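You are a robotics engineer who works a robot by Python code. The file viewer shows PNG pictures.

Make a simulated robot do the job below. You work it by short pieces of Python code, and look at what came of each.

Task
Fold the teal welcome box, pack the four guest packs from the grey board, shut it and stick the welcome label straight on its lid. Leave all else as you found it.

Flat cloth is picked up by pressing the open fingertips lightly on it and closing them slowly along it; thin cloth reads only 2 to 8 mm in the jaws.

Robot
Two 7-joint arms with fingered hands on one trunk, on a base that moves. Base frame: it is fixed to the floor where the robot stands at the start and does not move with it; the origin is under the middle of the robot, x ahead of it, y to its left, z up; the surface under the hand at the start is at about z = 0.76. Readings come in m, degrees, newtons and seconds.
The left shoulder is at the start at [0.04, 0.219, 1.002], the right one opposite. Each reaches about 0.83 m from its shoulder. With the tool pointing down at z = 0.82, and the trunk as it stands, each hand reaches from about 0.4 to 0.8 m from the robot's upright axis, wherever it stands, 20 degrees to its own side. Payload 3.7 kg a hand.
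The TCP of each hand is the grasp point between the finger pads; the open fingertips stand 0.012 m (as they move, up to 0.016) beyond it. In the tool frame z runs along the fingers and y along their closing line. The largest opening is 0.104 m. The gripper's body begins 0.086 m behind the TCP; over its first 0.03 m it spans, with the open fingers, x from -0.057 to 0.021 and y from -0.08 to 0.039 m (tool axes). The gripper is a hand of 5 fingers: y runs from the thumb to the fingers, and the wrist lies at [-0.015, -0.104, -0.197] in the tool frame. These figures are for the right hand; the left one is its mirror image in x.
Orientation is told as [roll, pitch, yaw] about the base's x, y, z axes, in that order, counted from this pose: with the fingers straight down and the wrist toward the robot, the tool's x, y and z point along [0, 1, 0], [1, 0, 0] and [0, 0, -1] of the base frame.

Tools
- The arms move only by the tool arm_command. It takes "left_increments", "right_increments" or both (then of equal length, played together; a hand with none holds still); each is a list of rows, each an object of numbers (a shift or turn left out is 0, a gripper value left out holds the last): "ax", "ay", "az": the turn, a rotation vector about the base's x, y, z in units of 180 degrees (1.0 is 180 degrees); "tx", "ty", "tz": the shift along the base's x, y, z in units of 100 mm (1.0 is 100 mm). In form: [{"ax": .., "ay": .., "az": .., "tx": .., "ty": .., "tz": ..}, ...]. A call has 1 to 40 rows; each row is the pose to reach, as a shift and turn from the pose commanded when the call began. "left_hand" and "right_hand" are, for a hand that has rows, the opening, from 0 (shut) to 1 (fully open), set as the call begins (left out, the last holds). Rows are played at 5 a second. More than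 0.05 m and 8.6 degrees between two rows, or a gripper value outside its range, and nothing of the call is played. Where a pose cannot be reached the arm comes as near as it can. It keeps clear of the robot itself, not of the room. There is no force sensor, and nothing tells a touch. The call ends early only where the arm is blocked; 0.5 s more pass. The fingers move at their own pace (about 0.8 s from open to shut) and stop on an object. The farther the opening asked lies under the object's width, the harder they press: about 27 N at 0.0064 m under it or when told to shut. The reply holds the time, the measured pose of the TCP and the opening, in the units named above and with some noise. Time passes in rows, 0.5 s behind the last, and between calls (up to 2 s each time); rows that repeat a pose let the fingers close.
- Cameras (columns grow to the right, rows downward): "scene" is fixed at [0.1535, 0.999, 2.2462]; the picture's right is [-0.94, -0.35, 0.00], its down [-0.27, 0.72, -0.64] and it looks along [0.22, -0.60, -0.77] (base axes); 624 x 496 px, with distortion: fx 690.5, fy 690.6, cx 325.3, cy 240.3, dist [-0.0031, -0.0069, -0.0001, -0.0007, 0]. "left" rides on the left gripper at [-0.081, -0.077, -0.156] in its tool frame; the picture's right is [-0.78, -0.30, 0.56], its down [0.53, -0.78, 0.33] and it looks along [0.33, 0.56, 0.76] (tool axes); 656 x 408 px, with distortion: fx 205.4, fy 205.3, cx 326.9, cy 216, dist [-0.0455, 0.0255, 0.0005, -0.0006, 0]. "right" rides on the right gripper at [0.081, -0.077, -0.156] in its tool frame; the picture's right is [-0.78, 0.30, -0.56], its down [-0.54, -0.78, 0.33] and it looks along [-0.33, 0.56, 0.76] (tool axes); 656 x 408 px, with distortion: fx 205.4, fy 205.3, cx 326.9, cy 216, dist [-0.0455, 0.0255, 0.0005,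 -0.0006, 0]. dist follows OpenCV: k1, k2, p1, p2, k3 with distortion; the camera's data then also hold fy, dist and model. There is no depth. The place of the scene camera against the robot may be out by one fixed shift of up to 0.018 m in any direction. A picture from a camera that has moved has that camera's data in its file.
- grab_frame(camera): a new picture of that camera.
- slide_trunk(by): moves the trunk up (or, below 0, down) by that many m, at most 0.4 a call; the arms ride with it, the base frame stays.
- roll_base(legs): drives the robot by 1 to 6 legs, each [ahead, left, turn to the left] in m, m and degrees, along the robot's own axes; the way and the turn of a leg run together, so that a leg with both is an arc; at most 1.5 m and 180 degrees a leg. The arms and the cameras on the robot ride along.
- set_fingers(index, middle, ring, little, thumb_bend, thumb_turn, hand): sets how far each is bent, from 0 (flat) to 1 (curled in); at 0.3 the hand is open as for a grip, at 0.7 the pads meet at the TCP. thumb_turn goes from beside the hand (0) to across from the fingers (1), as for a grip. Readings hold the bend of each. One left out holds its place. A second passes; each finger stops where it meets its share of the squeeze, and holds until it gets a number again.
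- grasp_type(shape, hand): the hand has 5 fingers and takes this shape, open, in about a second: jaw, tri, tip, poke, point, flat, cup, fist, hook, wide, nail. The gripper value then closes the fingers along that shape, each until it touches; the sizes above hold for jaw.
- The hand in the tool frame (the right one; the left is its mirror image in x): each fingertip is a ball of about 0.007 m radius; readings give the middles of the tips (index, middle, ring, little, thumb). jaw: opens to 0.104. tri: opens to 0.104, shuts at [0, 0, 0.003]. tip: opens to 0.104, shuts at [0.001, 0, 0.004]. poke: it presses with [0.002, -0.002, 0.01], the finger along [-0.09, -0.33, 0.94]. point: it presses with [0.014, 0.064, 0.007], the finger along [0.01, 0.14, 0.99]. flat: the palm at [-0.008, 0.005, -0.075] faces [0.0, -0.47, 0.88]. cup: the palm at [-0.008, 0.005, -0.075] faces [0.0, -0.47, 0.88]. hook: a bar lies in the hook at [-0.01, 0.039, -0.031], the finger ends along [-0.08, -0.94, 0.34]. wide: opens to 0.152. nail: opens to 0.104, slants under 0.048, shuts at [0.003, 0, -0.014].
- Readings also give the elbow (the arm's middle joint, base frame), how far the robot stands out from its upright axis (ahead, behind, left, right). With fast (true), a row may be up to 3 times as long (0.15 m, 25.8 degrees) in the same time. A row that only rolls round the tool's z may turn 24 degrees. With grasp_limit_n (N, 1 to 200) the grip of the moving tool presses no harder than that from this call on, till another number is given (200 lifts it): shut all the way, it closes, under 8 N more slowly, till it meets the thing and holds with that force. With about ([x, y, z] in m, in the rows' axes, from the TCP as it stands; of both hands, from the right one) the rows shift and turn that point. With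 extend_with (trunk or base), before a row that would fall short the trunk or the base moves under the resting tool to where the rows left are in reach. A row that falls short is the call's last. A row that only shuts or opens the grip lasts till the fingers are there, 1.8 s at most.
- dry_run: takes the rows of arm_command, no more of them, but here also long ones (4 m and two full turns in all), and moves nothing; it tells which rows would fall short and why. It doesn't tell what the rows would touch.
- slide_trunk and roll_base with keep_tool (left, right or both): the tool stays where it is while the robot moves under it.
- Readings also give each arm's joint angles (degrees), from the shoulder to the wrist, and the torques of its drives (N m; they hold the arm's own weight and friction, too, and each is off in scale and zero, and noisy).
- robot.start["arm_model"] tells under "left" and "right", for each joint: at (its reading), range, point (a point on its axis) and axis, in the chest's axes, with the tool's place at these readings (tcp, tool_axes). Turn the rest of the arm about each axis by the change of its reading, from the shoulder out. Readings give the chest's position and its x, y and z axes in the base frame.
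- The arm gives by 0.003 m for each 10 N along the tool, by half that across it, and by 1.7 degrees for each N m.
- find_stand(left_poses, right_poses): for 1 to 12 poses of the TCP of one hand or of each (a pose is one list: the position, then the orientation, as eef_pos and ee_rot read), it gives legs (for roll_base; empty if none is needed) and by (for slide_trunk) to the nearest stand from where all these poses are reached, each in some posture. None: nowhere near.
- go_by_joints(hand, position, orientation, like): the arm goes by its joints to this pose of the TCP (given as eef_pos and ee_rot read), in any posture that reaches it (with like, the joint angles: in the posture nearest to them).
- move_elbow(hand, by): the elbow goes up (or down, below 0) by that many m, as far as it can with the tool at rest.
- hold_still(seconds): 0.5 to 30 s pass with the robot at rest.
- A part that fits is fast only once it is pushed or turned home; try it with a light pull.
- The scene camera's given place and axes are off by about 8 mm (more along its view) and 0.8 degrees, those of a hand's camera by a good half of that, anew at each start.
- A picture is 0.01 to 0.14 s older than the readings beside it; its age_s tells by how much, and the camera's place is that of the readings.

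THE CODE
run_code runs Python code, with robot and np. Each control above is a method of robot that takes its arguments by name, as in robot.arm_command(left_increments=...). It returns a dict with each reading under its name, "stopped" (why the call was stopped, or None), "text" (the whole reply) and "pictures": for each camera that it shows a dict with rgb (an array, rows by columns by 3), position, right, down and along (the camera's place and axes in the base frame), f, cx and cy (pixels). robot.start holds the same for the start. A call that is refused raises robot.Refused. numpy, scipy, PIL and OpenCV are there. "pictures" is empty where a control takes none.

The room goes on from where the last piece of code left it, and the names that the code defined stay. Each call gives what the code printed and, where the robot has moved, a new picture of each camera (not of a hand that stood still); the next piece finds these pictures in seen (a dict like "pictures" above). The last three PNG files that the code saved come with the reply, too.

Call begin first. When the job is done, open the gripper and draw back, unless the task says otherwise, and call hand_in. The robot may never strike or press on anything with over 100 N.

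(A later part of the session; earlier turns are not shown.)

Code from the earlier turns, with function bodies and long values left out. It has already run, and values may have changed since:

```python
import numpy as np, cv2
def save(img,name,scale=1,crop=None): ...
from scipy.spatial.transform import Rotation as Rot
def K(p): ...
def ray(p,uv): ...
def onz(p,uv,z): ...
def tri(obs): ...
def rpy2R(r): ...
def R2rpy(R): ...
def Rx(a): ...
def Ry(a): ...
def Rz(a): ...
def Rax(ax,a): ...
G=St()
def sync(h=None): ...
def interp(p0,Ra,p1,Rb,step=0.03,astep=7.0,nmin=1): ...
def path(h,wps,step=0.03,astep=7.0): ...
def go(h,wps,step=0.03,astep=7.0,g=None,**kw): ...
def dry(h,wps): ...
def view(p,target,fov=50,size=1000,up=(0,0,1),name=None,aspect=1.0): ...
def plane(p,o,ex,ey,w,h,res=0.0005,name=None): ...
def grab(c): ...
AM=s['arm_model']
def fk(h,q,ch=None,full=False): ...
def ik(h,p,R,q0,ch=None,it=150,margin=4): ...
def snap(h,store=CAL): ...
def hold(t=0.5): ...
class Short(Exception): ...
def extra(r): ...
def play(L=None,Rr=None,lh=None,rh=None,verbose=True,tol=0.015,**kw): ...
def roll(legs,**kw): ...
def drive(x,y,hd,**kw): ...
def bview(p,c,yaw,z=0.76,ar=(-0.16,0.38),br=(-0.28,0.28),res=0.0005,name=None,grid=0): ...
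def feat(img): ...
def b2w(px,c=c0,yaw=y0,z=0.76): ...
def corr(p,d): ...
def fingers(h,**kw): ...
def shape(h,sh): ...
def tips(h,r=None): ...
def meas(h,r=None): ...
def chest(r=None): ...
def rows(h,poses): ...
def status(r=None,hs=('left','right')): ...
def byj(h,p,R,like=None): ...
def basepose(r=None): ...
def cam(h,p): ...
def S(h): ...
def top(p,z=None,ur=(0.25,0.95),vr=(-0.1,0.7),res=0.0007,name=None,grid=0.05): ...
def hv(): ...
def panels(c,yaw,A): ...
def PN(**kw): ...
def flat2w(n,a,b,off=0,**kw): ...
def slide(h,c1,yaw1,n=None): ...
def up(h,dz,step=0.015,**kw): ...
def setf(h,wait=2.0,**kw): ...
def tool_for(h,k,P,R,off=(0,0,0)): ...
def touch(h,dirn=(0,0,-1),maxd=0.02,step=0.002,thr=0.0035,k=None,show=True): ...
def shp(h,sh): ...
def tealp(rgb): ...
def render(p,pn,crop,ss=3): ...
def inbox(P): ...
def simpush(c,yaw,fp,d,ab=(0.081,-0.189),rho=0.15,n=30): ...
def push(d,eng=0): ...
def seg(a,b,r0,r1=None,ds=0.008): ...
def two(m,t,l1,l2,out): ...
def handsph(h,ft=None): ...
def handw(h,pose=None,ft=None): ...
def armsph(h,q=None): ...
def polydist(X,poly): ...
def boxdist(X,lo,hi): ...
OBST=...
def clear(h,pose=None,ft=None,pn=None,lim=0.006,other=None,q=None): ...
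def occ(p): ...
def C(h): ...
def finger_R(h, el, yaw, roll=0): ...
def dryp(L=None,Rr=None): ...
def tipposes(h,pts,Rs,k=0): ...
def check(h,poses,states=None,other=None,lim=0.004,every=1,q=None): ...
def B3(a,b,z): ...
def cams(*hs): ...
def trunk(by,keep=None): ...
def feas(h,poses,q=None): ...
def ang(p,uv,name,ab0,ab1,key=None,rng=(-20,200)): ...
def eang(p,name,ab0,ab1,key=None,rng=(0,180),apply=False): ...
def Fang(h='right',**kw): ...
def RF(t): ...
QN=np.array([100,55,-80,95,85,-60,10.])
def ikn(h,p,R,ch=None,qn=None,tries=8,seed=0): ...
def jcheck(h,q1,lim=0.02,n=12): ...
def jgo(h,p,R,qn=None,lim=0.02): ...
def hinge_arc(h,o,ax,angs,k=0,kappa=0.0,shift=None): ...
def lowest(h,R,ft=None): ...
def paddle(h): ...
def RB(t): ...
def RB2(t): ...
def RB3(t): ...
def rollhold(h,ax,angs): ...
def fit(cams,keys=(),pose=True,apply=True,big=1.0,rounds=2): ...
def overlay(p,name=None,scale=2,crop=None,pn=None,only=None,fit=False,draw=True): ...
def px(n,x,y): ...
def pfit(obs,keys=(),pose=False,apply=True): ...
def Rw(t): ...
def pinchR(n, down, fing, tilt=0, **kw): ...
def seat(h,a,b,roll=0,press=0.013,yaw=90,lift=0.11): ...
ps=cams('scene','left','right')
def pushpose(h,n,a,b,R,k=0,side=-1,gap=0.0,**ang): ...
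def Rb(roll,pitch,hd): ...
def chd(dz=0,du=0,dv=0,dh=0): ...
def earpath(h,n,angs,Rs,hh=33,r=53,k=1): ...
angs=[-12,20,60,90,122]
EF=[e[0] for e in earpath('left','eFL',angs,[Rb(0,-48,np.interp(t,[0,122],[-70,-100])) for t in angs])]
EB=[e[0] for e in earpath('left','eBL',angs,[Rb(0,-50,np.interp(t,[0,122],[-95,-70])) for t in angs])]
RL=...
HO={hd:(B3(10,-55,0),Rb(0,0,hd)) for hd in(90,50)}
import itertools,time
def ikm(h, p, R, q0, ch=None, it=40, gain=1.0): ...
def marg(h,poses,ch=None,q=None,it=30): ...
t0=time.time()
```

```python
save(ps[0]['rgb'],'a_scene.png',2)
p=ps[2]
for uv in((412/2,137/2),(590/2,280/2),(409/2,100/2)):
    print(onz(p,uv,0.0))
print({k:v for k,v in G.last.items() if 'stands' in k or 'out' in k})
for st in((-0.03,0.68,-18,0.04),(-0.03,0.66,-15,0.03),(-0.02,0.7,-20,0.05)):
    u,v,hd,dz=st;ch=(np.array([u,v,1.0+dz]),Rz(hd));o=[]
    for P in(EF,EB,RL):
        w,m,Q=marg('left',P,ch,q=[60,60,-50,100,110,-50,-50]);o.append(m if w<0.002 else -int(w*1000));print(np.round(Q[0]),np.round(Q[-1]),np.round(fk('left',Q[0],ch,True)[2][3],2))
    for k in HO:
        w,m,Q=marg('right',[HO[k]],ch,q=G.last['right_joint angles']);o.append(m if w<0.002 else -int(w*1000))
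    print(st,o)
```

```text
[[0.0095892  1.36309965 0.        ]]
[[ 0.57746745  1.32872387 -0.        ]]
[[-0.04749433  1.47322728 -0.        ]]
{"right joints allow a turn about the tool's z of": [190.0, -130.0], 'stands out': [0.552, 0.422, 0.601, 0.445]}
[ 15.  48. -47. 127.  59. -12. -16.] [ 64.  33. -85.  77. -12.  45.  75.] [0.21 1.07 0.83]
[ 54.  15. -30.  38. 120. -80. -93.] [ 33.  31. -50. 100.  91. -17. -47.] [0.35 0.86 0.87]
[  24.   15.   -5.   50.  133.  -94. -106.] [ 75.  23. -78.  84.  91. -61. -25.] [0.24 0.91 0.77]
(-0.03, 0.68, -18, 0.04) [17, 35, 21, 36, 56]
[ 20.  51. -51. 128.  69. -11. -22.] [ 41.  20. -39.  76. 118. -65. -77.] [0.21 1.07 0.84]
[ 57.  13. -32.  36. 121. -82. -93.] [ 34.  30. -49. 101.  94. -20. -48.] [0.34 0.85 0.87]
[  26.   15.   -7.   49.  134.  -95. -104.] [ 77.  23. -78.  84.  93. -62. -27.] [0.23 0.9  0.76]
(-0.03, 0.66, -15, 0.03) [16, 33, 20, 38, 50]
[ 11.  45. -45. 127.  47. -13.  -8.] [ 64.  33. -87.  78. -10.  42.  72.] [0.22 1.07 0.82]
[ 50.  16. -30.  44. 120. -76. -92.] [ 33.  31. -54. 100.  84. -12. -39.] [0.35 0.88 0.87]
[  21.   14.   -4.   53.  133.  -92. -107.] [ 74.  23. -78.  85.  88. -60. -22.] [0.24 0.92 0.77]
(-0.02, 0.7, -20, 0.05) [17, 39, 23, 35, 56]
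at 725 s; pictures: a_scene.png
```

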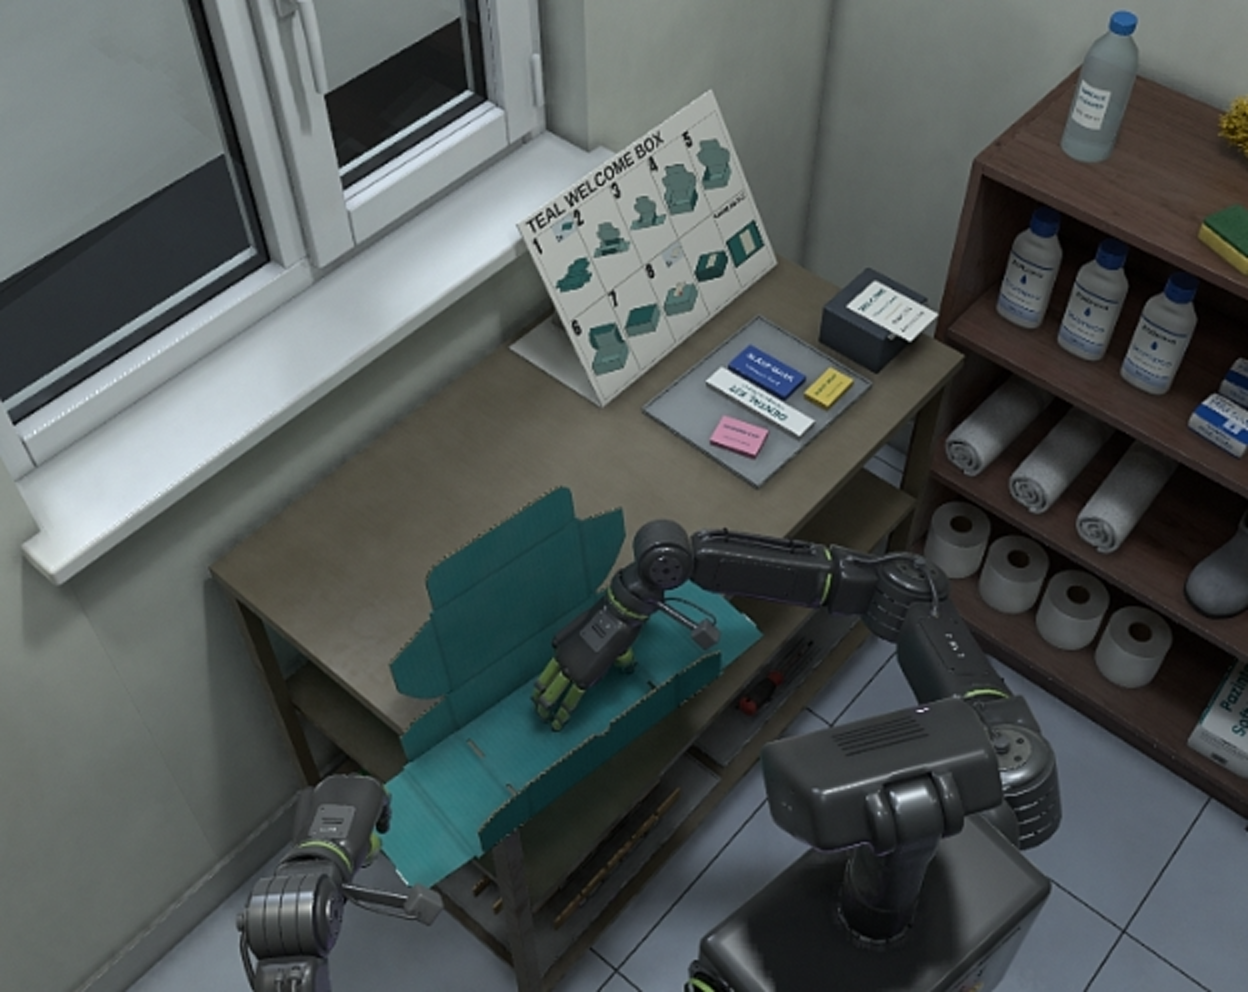

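```python
OBST['cab']=((-0.3,1.29,0),(0.95,1.9,0.97))
up('right',0.013,step=0.005);up('right',0.035)
drive(-0.04,0.64,-14,keep_tool='right');status();print(basepose())
trunk(0.04,keep='right')
ps=cams();fit(ps,(),pose=True);print(Fang(rng=(80,105)))
overlay(ps[0],'a_scene.png',fit=True);overlay(ps[2],'c_right.png',scale=2)
```

```text
right [0.4213 0.3616 0.7744] rpy [-4.8 -0.1 81.4] err [1.4 1.7 0.2] [0.1 0.2 0. ] op 0.1038 j [ 68  31 -63  89  91 -73 -43]
right [0.4181 0.3602 0.8094] rpy [-4.9  0.1 81.4] err [-1.7  0.4  0.2] [-0.1  0.1  0. ] op 0.1038 j [ 71  30 -62  90  93 -76 -40]
None [] [0.1758, 0.6124, -34.0]
left [0.4209 0.8191 0.9871] rpy [ -0.  -15.1 -56.7] err [0. 0. 0.] [0. 0. 0.] op 0.0032 j [126  87 -97 118 113 -63  -8]
right [0.4202 0.3617 0.8104] rpy [-4.9 -0.1 81.2] err [0. 0. 0.] [0. 0. 0.] op 0.1036 j [ 71  41 -58  83 102 -82 -59]
[ -0.04092661   0.63581791 -14.3       ]
None [] [0.1784, 0.6152, 1.0418] [-0.282, 0.19]
left [0.4192 0.8197 1.0255] rpy [  0.1 -15.1 -56.6] err [0. 0. 0.] [0. 0. 0.] op 0.0032 j [123  87 -94 118 113 -63  -8]
right [0.4203 0.362  0.81  ] rpy [-4.9 -0.1 81.2] err [0. 0. 0.] [0. 0. 0.] op 0.1036 j [ 67  41 -59  83 100 -79 -61]
fit [0.423  0.4034] -8.9 {}
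(92.0, 0.39)
at 732 s; pictures: scene, right, left, a_scene.png, c_right.png
```

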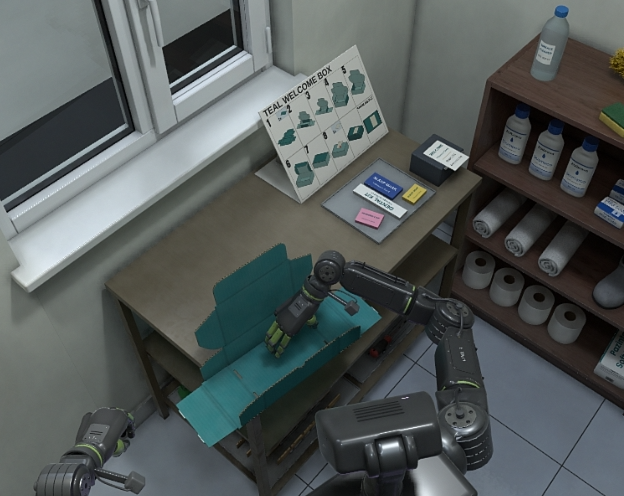

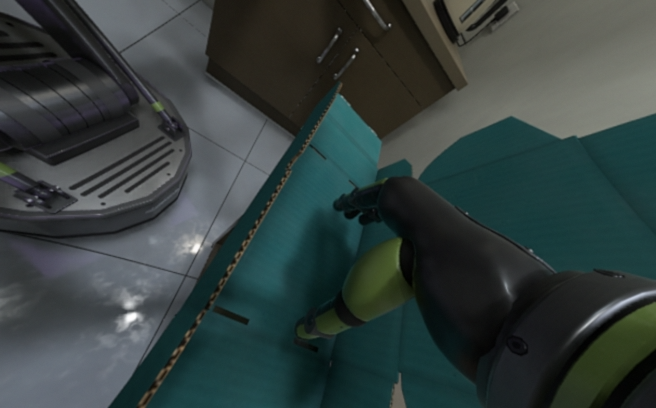

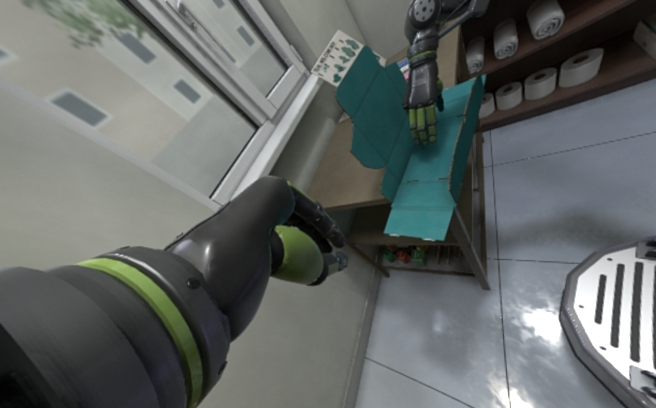

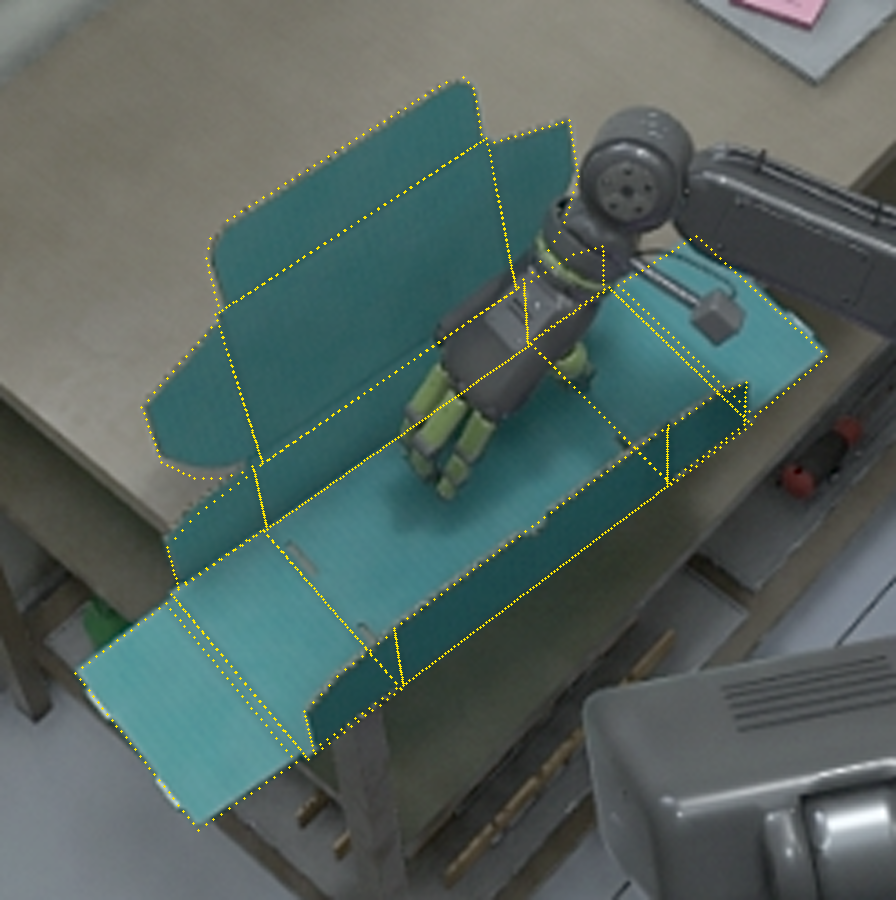

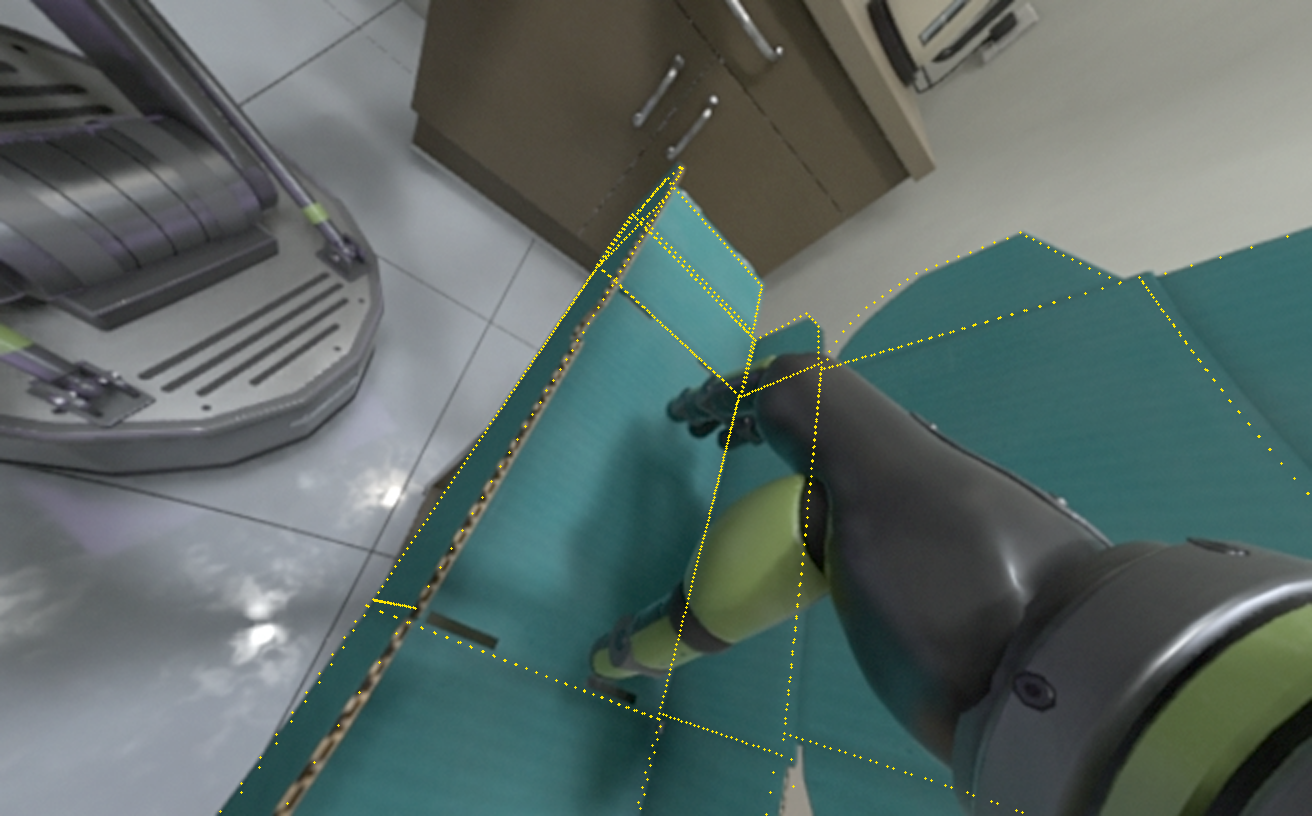

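```python
G.A['F']=92
seat('right',5,-75,roll=-5,lift=0.035)
angs=[-14,0,10,20,30,40,50,60,70,80,90,97,104,110,116,122]
E=earpath('left','eFL',angs,[Rb(0,-48,np.interp(t,[0,122],[-72,-100])) for t in angs],r=55)
P=[e[0] for e in E];print([(e[1],e[2]) for e in E[::3]])
pre=(P[0][0]+Rz(G.yaw)@[-0.01,0.03,0.09],P[0][1])
A_=path('left',[pre,(P[0][0],P[0][1],0.02)])
w,m,Q=marg('left',A_+P,it=10);print(w,m,np.round(Q[len(A_)]),np.round(Q[-1]))
oth=np.vstack([handw('right')[0],armsph('right')])
for i in range(0,len(A_),2):
    c=clear('left',A_[i],other=oth,q=Q[i],lim=0.01)
    if c:print(i,c)
for i,t in enumerate(angs):
    c={k:v for k,v in clear('left',P[i],pn=PN(eFL=t),other=oth,q=Q[len(A_)+i],lim=0.008).items() if not k.startswith('eFL')}
    if c:print(t,c)
print(dryp('left',A_+P) if len(A_+P)<=40 else len(A_))
```

```text
right [0.4144 0.3276 0.7764] rpy [-4.9 -0.1 81.2] err [-1.9 -1.  -0.8] [0.1 0.1 0.1] op 0.1036 j [ 63  43 -59  79 101 -78 -69]
right [0.416  0.329  0.7712] rpy [-5.8 -1.5 81.2] err [-0.3  0.4 10. ] [ 1.4 -1.   0.1] op 0.1045 j [ 62  43 -58  79 102 -77 -70]
[(np.str_('ringtip'), array([-111.,  167.])), (np.str_('ringtip'), array([-111.,  167.])), (np.str_('ringtip'), array([-111.,  167.])), (np.str_('ringtip'), array([-111.,  167.])), (np.str_('indextip'), array([-107.,  167.])), (np.str_('indextip'), array([-107.,  167.]))]
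0.0 7 [ 15.  51. -43. 123. 107. -17. -61.] [ 41.  20. -38.  72. 119. -69. -81.]
Traceback (most recent call last):
  File "code86", line 16, in <module>
    print(dryp('left',A_+P) if len(A_+P)<=40 else len(A_))
          ~~~~^^^^^^^^^^^^^
  File "code30", line 6, in dryp
    k=max(1,int(np.ceil(len(P)/40)));Q=P[::-1][::k][::-1];a[h+'_increments']=rows(h,Q)
                                                                             ~~~~^^^^^
  File "code19", line 11, in rows
    for q,Q in poses:
        ^^^
ValueError: not enough values to unpack (expected 2, got 1)
at 735 s; pictures: scene, right
```

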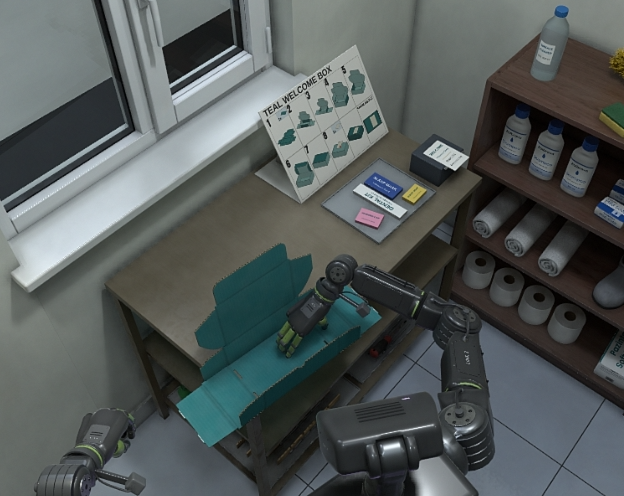

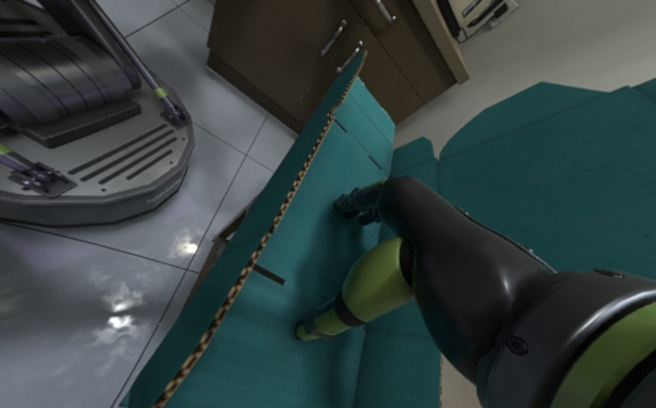

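```python
pp=(P[0][0]+Rz(G.yaw)@[0.03,0.14,0.08],P[0][1])
q,e=ikm('left',pp[0],pp[1],[20,51,-43,123,107,-17,-61],it=60);print(np.round(q),e)
print(jcheck('left',q))
w,m,Q=marg('left',interp(pp[0],pp[1],P[0][0],P[0][1])+P,q=q,it=10);print(w,m,np.round(Q[0]),np.round(Q[6]),np.round(Q[-1]))
```

```text
[ -2.  44.   8. 120. 115. -57. -56.] 5.238694950007768e-07
True
0.0 20 [ -2.  42.   4. 122. 111. -54. -56.] [  3.  38. -24. 123.  93. -34. -54.] [ 41.  20. -38.  72. 119. -69. -81.]
at 735 s; pictures: none, as the robot has not moved
```

```python
def elbow(h,by):
    r=robot.move_elbow(hand=h,by=float(by));G.last=r;print(r['stopped'],extra(r),r[h+'_elbow']);status(hs=[h])
elbow('left',-0.22)
A_=path('left',[pp]);print(marg('left',A_,it=4)[:2],dryp(L=A_))
play(L=A_)
A_=path('left',[(P[0][0],P[0][1],0.02)]);print(marg('left',A_+P,it=4)[:2],feas('left',A_+P),dryp(L=A_+P))
```

```text
None ['left hand out of reach, approached as far as the arm can: row 1'] [0.6062, 0.8742, 0.9124]
left [0.4186 0.8209 1.0275] rpy [  0.1 -15.2 -56.6] err [-0.6  1.2  2. ] [-0.1 -0.1  0. ] op 0.0032 j [  47   47   11  118   87 -108    0]
DRY ['every row is in reach']
(0.0, 11) True
left [0.3769 0.7156 0.8745] rpy [  0.3 -47.9 -80.9] err [-1.3  0.5  1.1] [ 0.1 -0.2  0.2] op 0.0032 j [  6  18  22 120  98 -85 -48]
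DRY ['every row is in reach']
(0.0, 20) 0.00017375672962794452 True
at 740 s; pictures: scene, left
```

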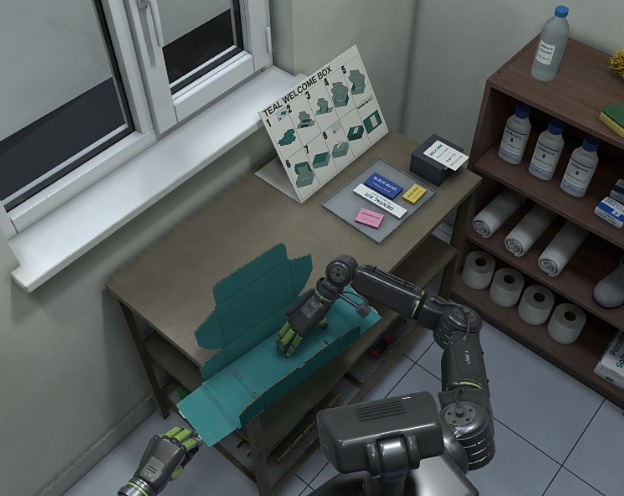

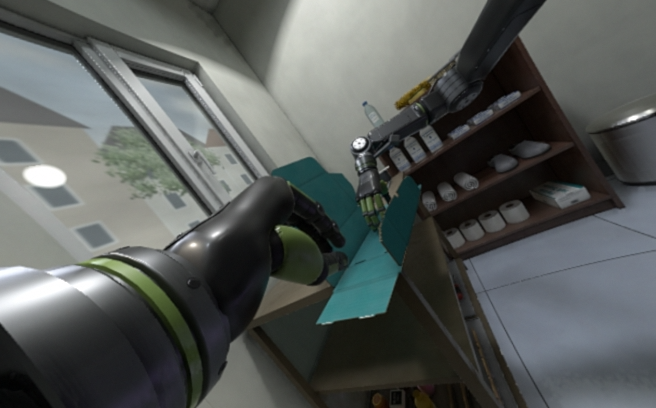

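```python
A_=path('left',[(P[0][0]+Rz(G.yaw)@[-0.008,0.07,0.03],P[0][1]),(P[0][0],P[0][1],0.015)])
for i in range(len(A_)):
    c=clear('left',A_[i],lim=0.006)
    if c:print(i,c)
play(L=A_)
go('left',P[1:9],step=0.008)
pl=C('left');pr=C('right')
print(Fang(rng=(80,110)))
overlay(pl,'b_left.png',pn=PN(eFL=70),scale=3,crop=(200,100,520,380));overlay(pr,'c_right.png',pn=PN(eFL=70),scale=3,crop=(220,0,520,280))
```

```text
left [0.3269 0.5805 0.7936] rpy [  0.4 -47.8 -81. ] err [-0.  -1.   0.2] [ 0.2 -0.2  0.2] op 0.0032 j [ -5  13  -4 123  81 -62 -56]
left [0.3949 0.5592 0.7967] rpy [  0.8 -47.9 -97.5] err [0.3 4.5 5.7] [ 0.  -0.5  0.1] op 0.0032 j [ 18  14  -9  96  95 -75 -66]
(101.0, -0.0)
at 746 s; pictures: scene, left, b_left.png, c_right.png
```

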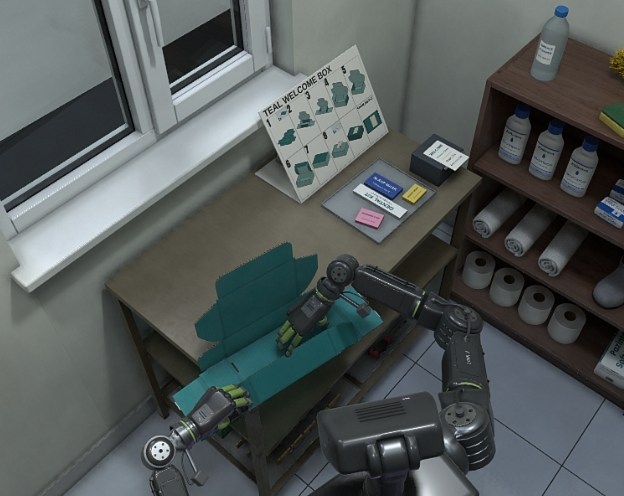

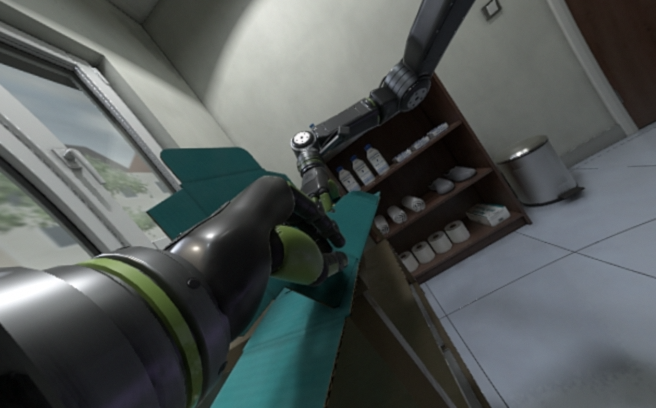

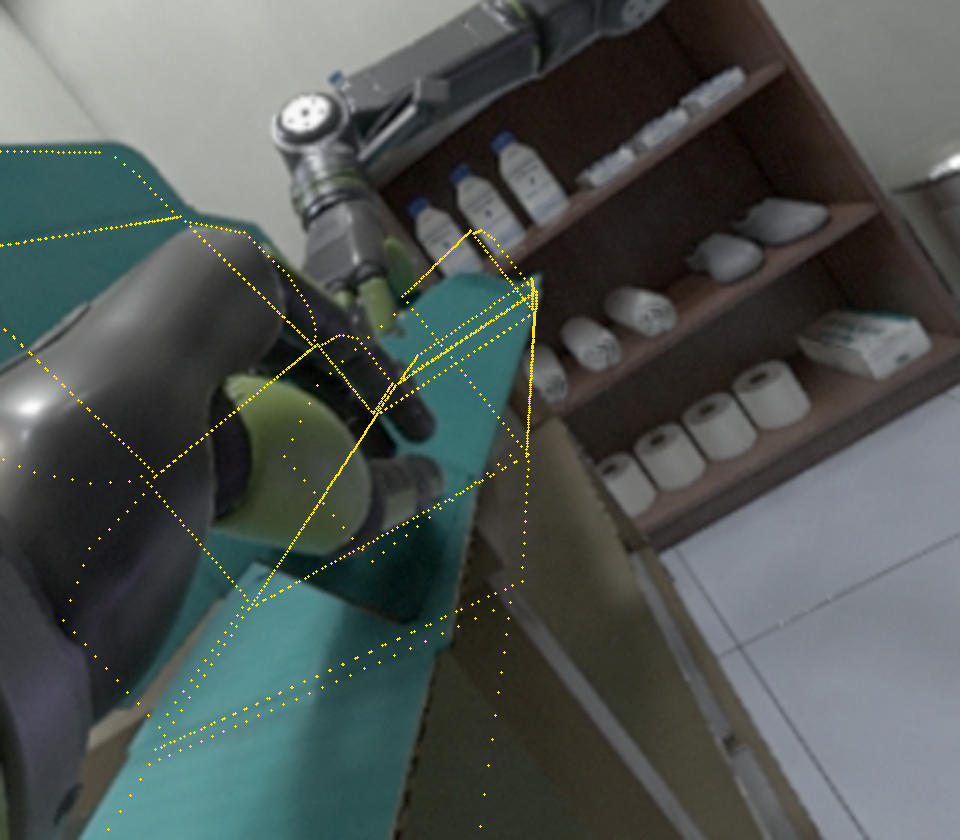

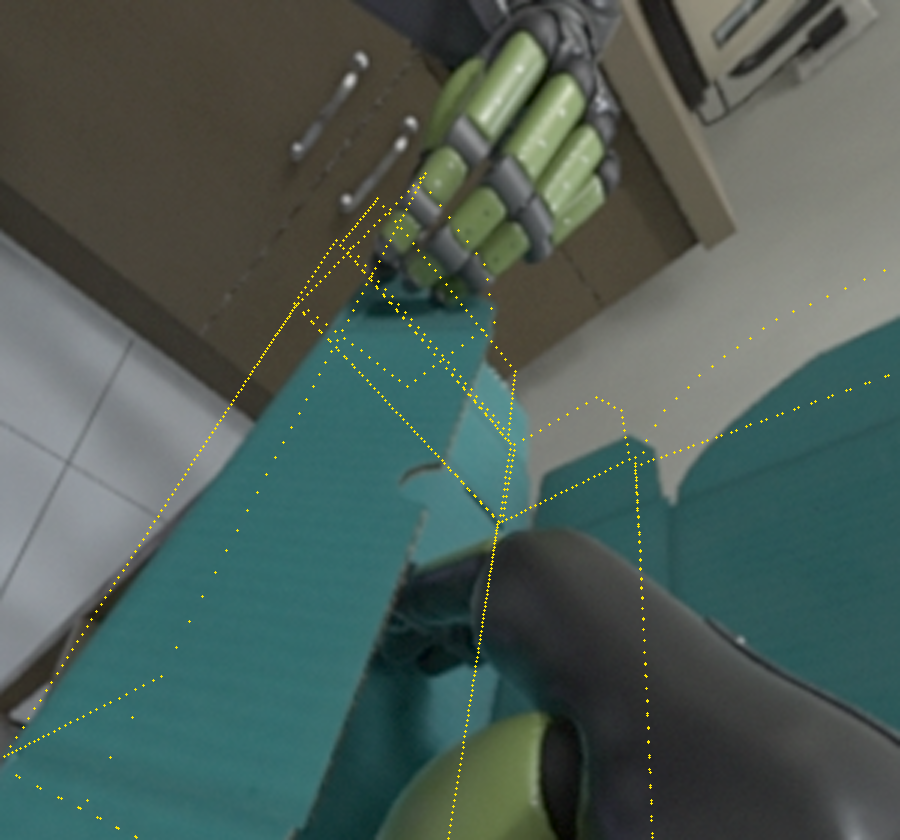

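```python
go('left',P[:8][::-1],step=0.012)
go('left',[(P[0][0]+Rz(G.yaw)@[-0.008,0.07,0.03],P[0][1])])
ps=cams();print(Fang(rng=(80,150)))
overlay(ps[0],'a_scene.png',fit=True);overlay(ps[1],'b_left.png',scale=3,crop=(200,100,520,400));overlay(ps[2],'c_right.png',scale=2)
```

```text
left [0.3281 0.5813 0.796 ] rpy [  0.4 -48.2 -81.3] err [ 1.3 -0.1  2.6] [-0.2 -0.3 -0.1] op 0.0032 j [ -5  14  -5 123  82 -61 -56]
left [0.3295 0.6535 0.8232] rpy [  0.4 -48.1 -81.2] err [-0.3  1.6 -0.2] [-0.1 -0.3  0. ] op 0.0032 j [ -8  21   8 127  94 -66 -55]
(112.5, 0.04)
at 750 s; pictures: scene, left, a_scene.png, b_left.png, c_right.png
```

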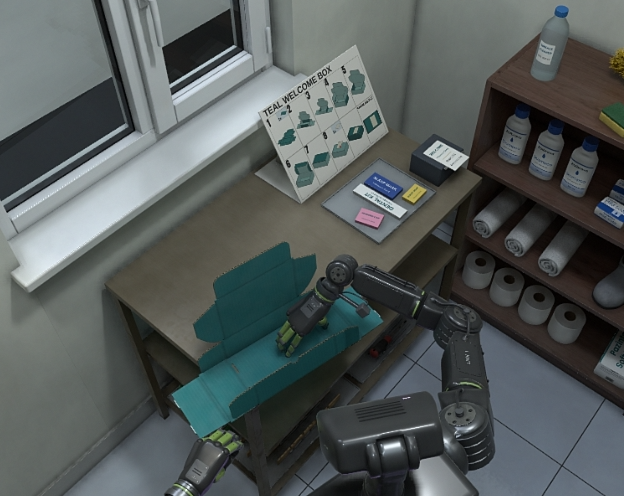

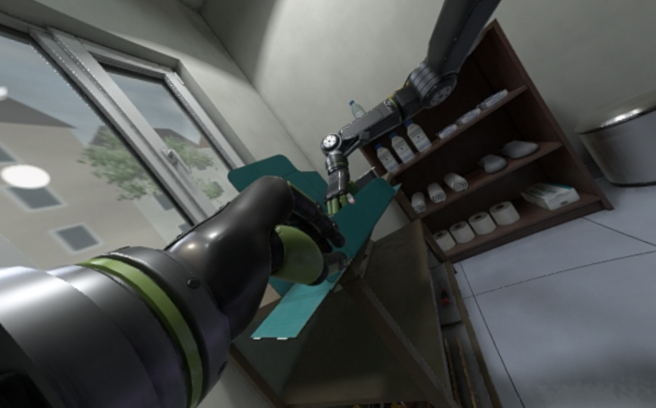

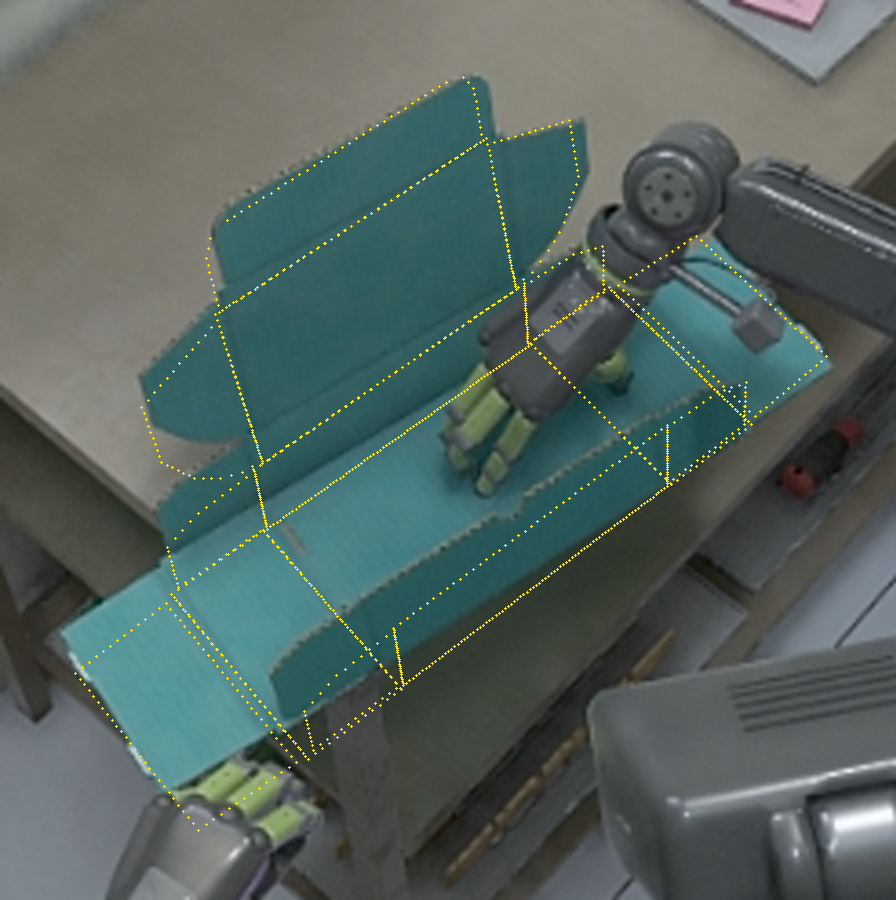

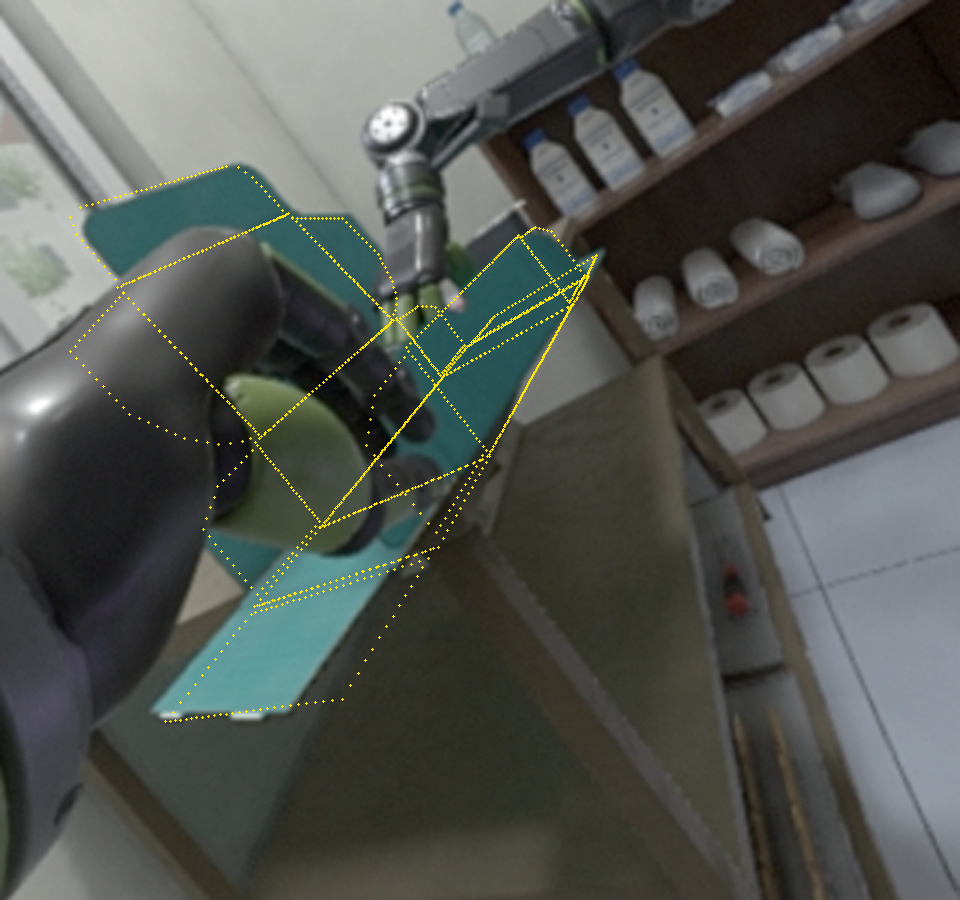

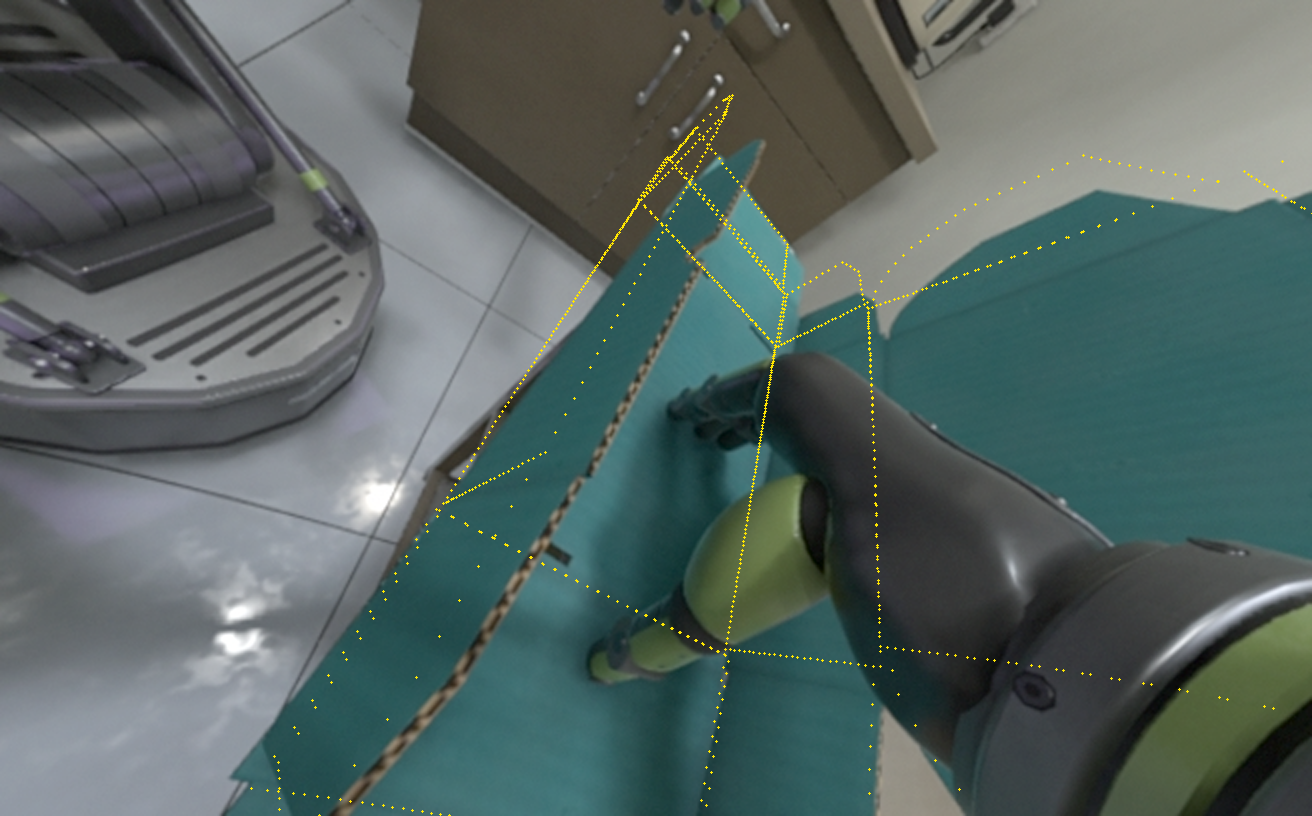

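```python
pfit([('a',62,635,'iL',68.5,265.5),('a',830,366,'iR',-68.5,-265.5),('b',152,713,'iL',68.5,265.5),('b',292,712,'iL',-68.5,265.5),('c',232,777,'oR',-75,-187.5),('a',140,378,'wL',263,169),('a',583,121,'wR',263,-169),('c',1098,191,'wL',263,169),('c',762,141,'eFL',-129,182),('a',272,677,'eFL',-129,182),('c',262,742,'eFR',-78,-182)],keys=('F','eFL','lid'),pose=True)
fit(ps,(),pose=True);print(Fang(rng=(80,150)))
overlay(ps[0],'a_scene.png',fit=True);overlay(ps[2],'c_right.png',scale=2)
```

```text
pfit [0.4307 0.3992] -13.1 {'F': 87.6, 'eFL': 12.6, 'lid': -7.4} res mm [ 0.7 -0.1  3.1  1.6  0.9 -1.9  0.6 -1.8  1.9 -3.7 -1.6 -0.5  1.3 -2.5 -0.3 -0.8 -6.9  0.2  0.9 -2.9  0.8 -0. ]
fit [0.4318 0.4006] -13.3 {}
(100.5, 0.25)
at 750 s; pictures: a_scene.png, c_right.png
```

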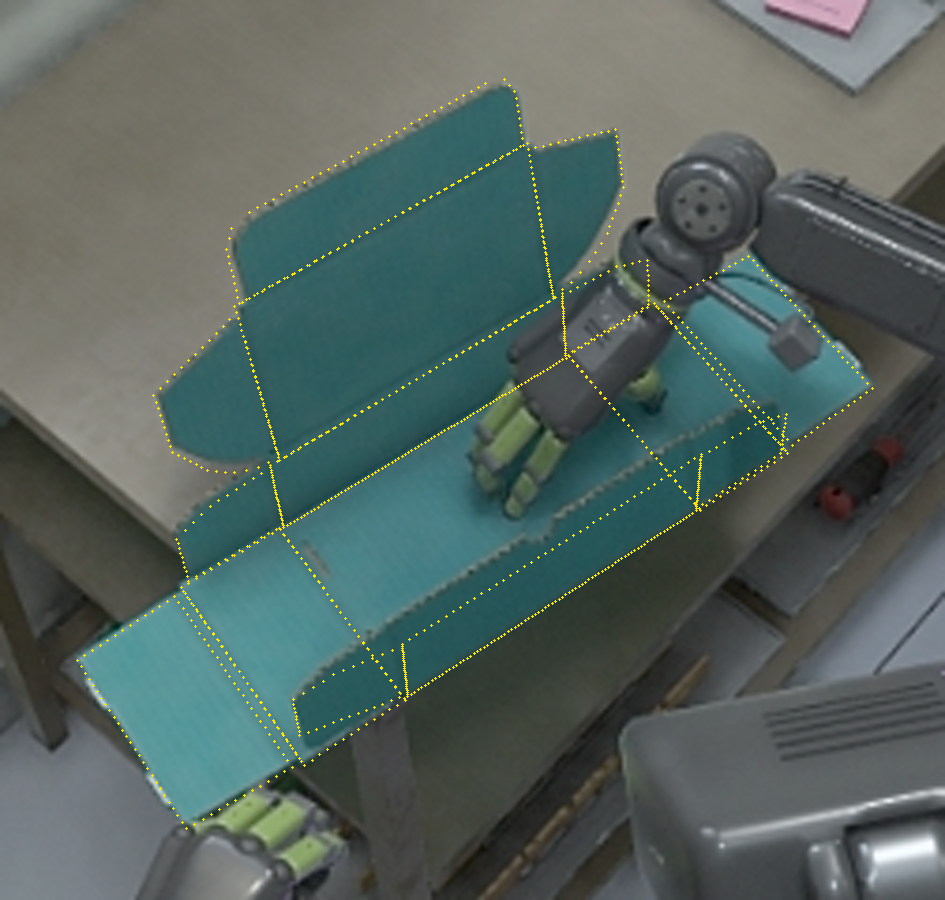

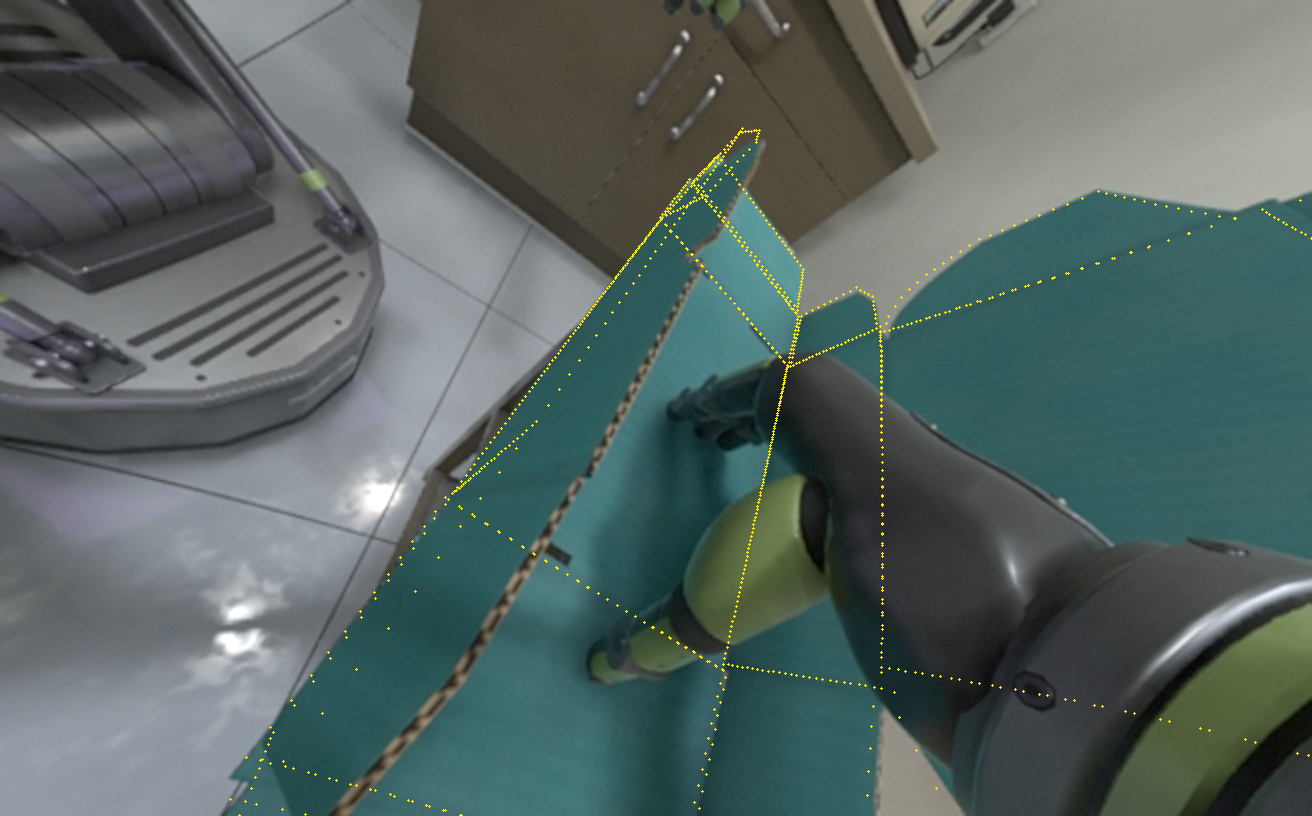

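```python
G.A['F']=100.5;G.A['eFL']=2
go('left',[(B3(-110,300,130),Rb(0,-30,-70))],verbose=False)
up('right',0.013,step=0.005,verbose=False);up('right',0.02,verbose=False)
seat('right',6,-55,roll=-5,lift=0.025,press=0.016)
print(shp('left','tri'))
for g in(0.35,0.0):
    go('left',[(None,None)],g=g,verbose=False);hold(1.5);print(g,np.array(G.last['left_fingertips']),G.last['left_opening'])
FT_tri0=np.array(G.last['left_fingertips'])
go('left',[(None,None)],g=0.35,verbose=False);hold(1.5)
```

```text
right [0.4236 0.3446 0.7754] rpy [-4.9 -0.3 76.8] err [-1.4 -1.1 -1.8] [0.3 0.  0.1] op 0.1037 j [ 63  42 -59  81  98 -75 -62]
right [0.425  0.3462 0.7703] rpy [-6.  -1.5 76.8] err [-0.   0.5 12.1] [ 1.2 -1.3  0.1] op 0.1053 j [ 62  42 -58  81  98 -74 -64]
[[-0.0086  0.0576  0.003 ]
 [ 0.0091  0.0596  0.0042]
 [ 0.0242 -0.0076 -0.0549]
 [ 0.0361 -0.0081 -0.0624]
 [ 0.0006 -0.0587  0.0019]]
0.35 [[-0.009   0.025   0.0038]
 [ 0.0091  0.0249  0.0031]
 [ 0.0242 -0.0076 -0.0549]
 [ 0.0361 -0.0081 -0.0624]
 [ 0.0002 -0.0264  0.003 ]] 0.0361
0.0 [[-0.0086  0.0014  0.0046]
 [ 0.0101  0.0033  0.0015]
 [ 0.025  -0.0048 -0.0651]
 [ 0.0372 -0.0052 -0.0698]
 [ 0.0002  0.0032 -0.0001]] 0.0
at 768 s; pictures: scene, right, left
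```

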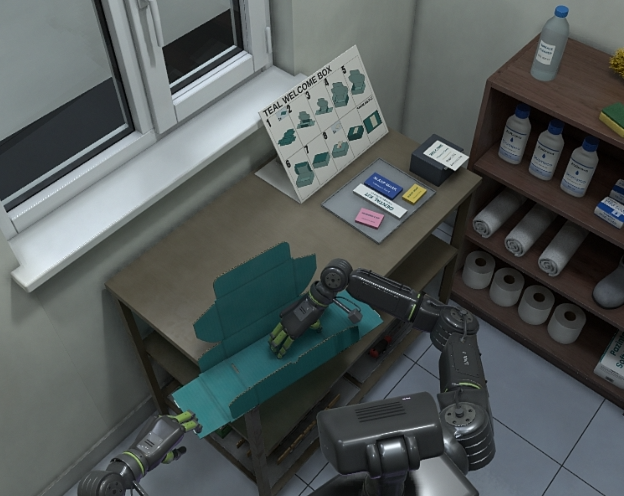

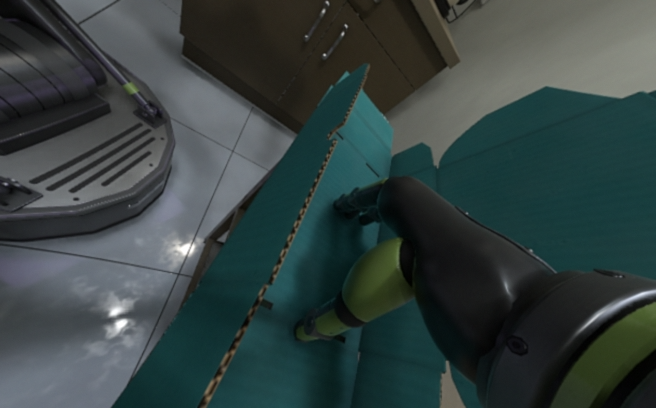

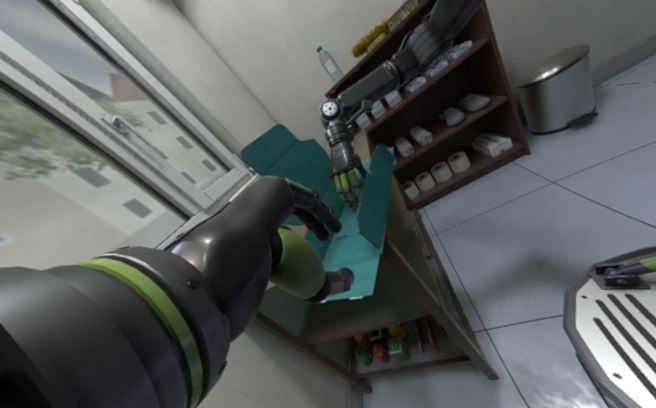

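```python
def pinchF(n,b,h_=52,tilt=0,fing=1,**ang):
    sa=-1 if 'F' in n[:2] else 1
    return flat2w(n,sa*(74+h_),b,0,**ang),pinchR(n,(-sa,0),fing,tilt,**ang)
oth=np.vstack([handw('right')[0],armsph('right')])
W0=pinchF('F',80);pre=(W0[0]-W0[1][:,2]*0.05,W0[1])
A_=path('left',[(B3(-90,200,160),Rb(0,-5,-35)),pre,(W0[0],W0[1],0.012)])
Wp=[pinchF('F',80,F=f) for f in(95,88,80,72)]
Ep=[pinchF('eFL',112+48,h_=48,F=87,eFL=e) for e in(0,20,40,60,80,100,122)]
for q0 in(G.last['left_joint angles'],[100,55,-80,95,85,-60,10]):
    w,m,Q=marg('left',A_+Wp+Ep,q=q0,it=10);print(w,m,np.round(Q[len(A_)]),np.round(Q[-8]),np.round(Q[-7]),np.round(Q[-1]))
for i in range(len(A_)):
    c=clear('left',A_[i],other=oth,q=Q[i],lim=0.008)
    if c:print(i,c)
ft=FT_tri0.copy();ft[:2,1]=0.0085;ft[4,1]=-0.0085
for i,e in enumerate((0,20,40,60,80,100,122)):
    print(e,{k:v for k,v in clear('left',Ep[i],ft=ft,pn=PN(F=87,eFL=e),other=oth,q=Q[-7+i],lim=0.008).items() if not k.startswith('eFL')},np.round(fk('left',Q[-7+i],full=True)[2][3],2))
```

```text
0.0 14 [  99.   11. -104.  105.   63.  -80.  100.] [  98.    5. -113.  119.   38.  -95.  123.] [ 100.   25. -109.  122.   50.  -81.  106.] [ 83.  14. -84.  69. 114. -76. -71.]
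0.0 14 [  99.   11. -104.  105.   63.  -80.  100.] [  98.    5. -113.  119.   38.  -95.  123.] [ 100.   25. -109.  122.   50.  -81.  106.] [ 83.  14. -84.  69. 114. -76. -71.]
0 {} [0.36 0.88 1.09]
20 {} [0.36 0.92 1.07]
40 {} [0.35 0.94 1.06]
60 {} [0.36 0.93 1.05]
80 {} [0.36 0.91 1.03]
100 {} [0.37 0.87 1.01]
122 {'F:index': 6} [0.37 0.82 1.01]
at 768 s; pictures: none, as the robot has not moved
```

```python
pp=(B3(-90,240,170),Rb(0,-10,-50))
print(feas('left',path('left',[pp])));go('left',[pp])
elbow('left',0.2)
A_=path('left',[(B3(-80,150,150),Rb(0,5,-15)),pre]);print(feas('left',A_),marg('left',A_,it=3)[:2]);
play(L=A_)
pl=C('left');overlay(pl,'b_left.png',scale=3,crop=(200,100,560,400))
```

```text
5.1065518829899134e-05
left [0.4002 0.6562 0.9326] rpy [  0.4  -9.8 -63.1] err [ 0.8  1.3 -0.4] [ 0.4 -0.3  0.3] op 0.0363 j [ 50  38 -22 126  70 -93  11]
None [] [0.6176, 0.9105, 1.0919]
left [0.3993 0.6563 0.9335] rpy [  0.2 -10.  -63.2] err [-0.1  1.4  0.5] [ 0.1 -0.2  0.1] op 0.0363 j [106  62 -95 126  87 -48  20]
4.712073113294984e-05 (0.0, 17)
left [0.3957 0.4907 0.8654] rpy [  0.3  10.6 -13.3] err [-0.5 -0.5  3.1] [ 0.3  0.  -0.1] op 0.0363 j [ 105   11 -101   98   77  -79   90]
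at 775 s; pictures: scene, left, b_left.png
```

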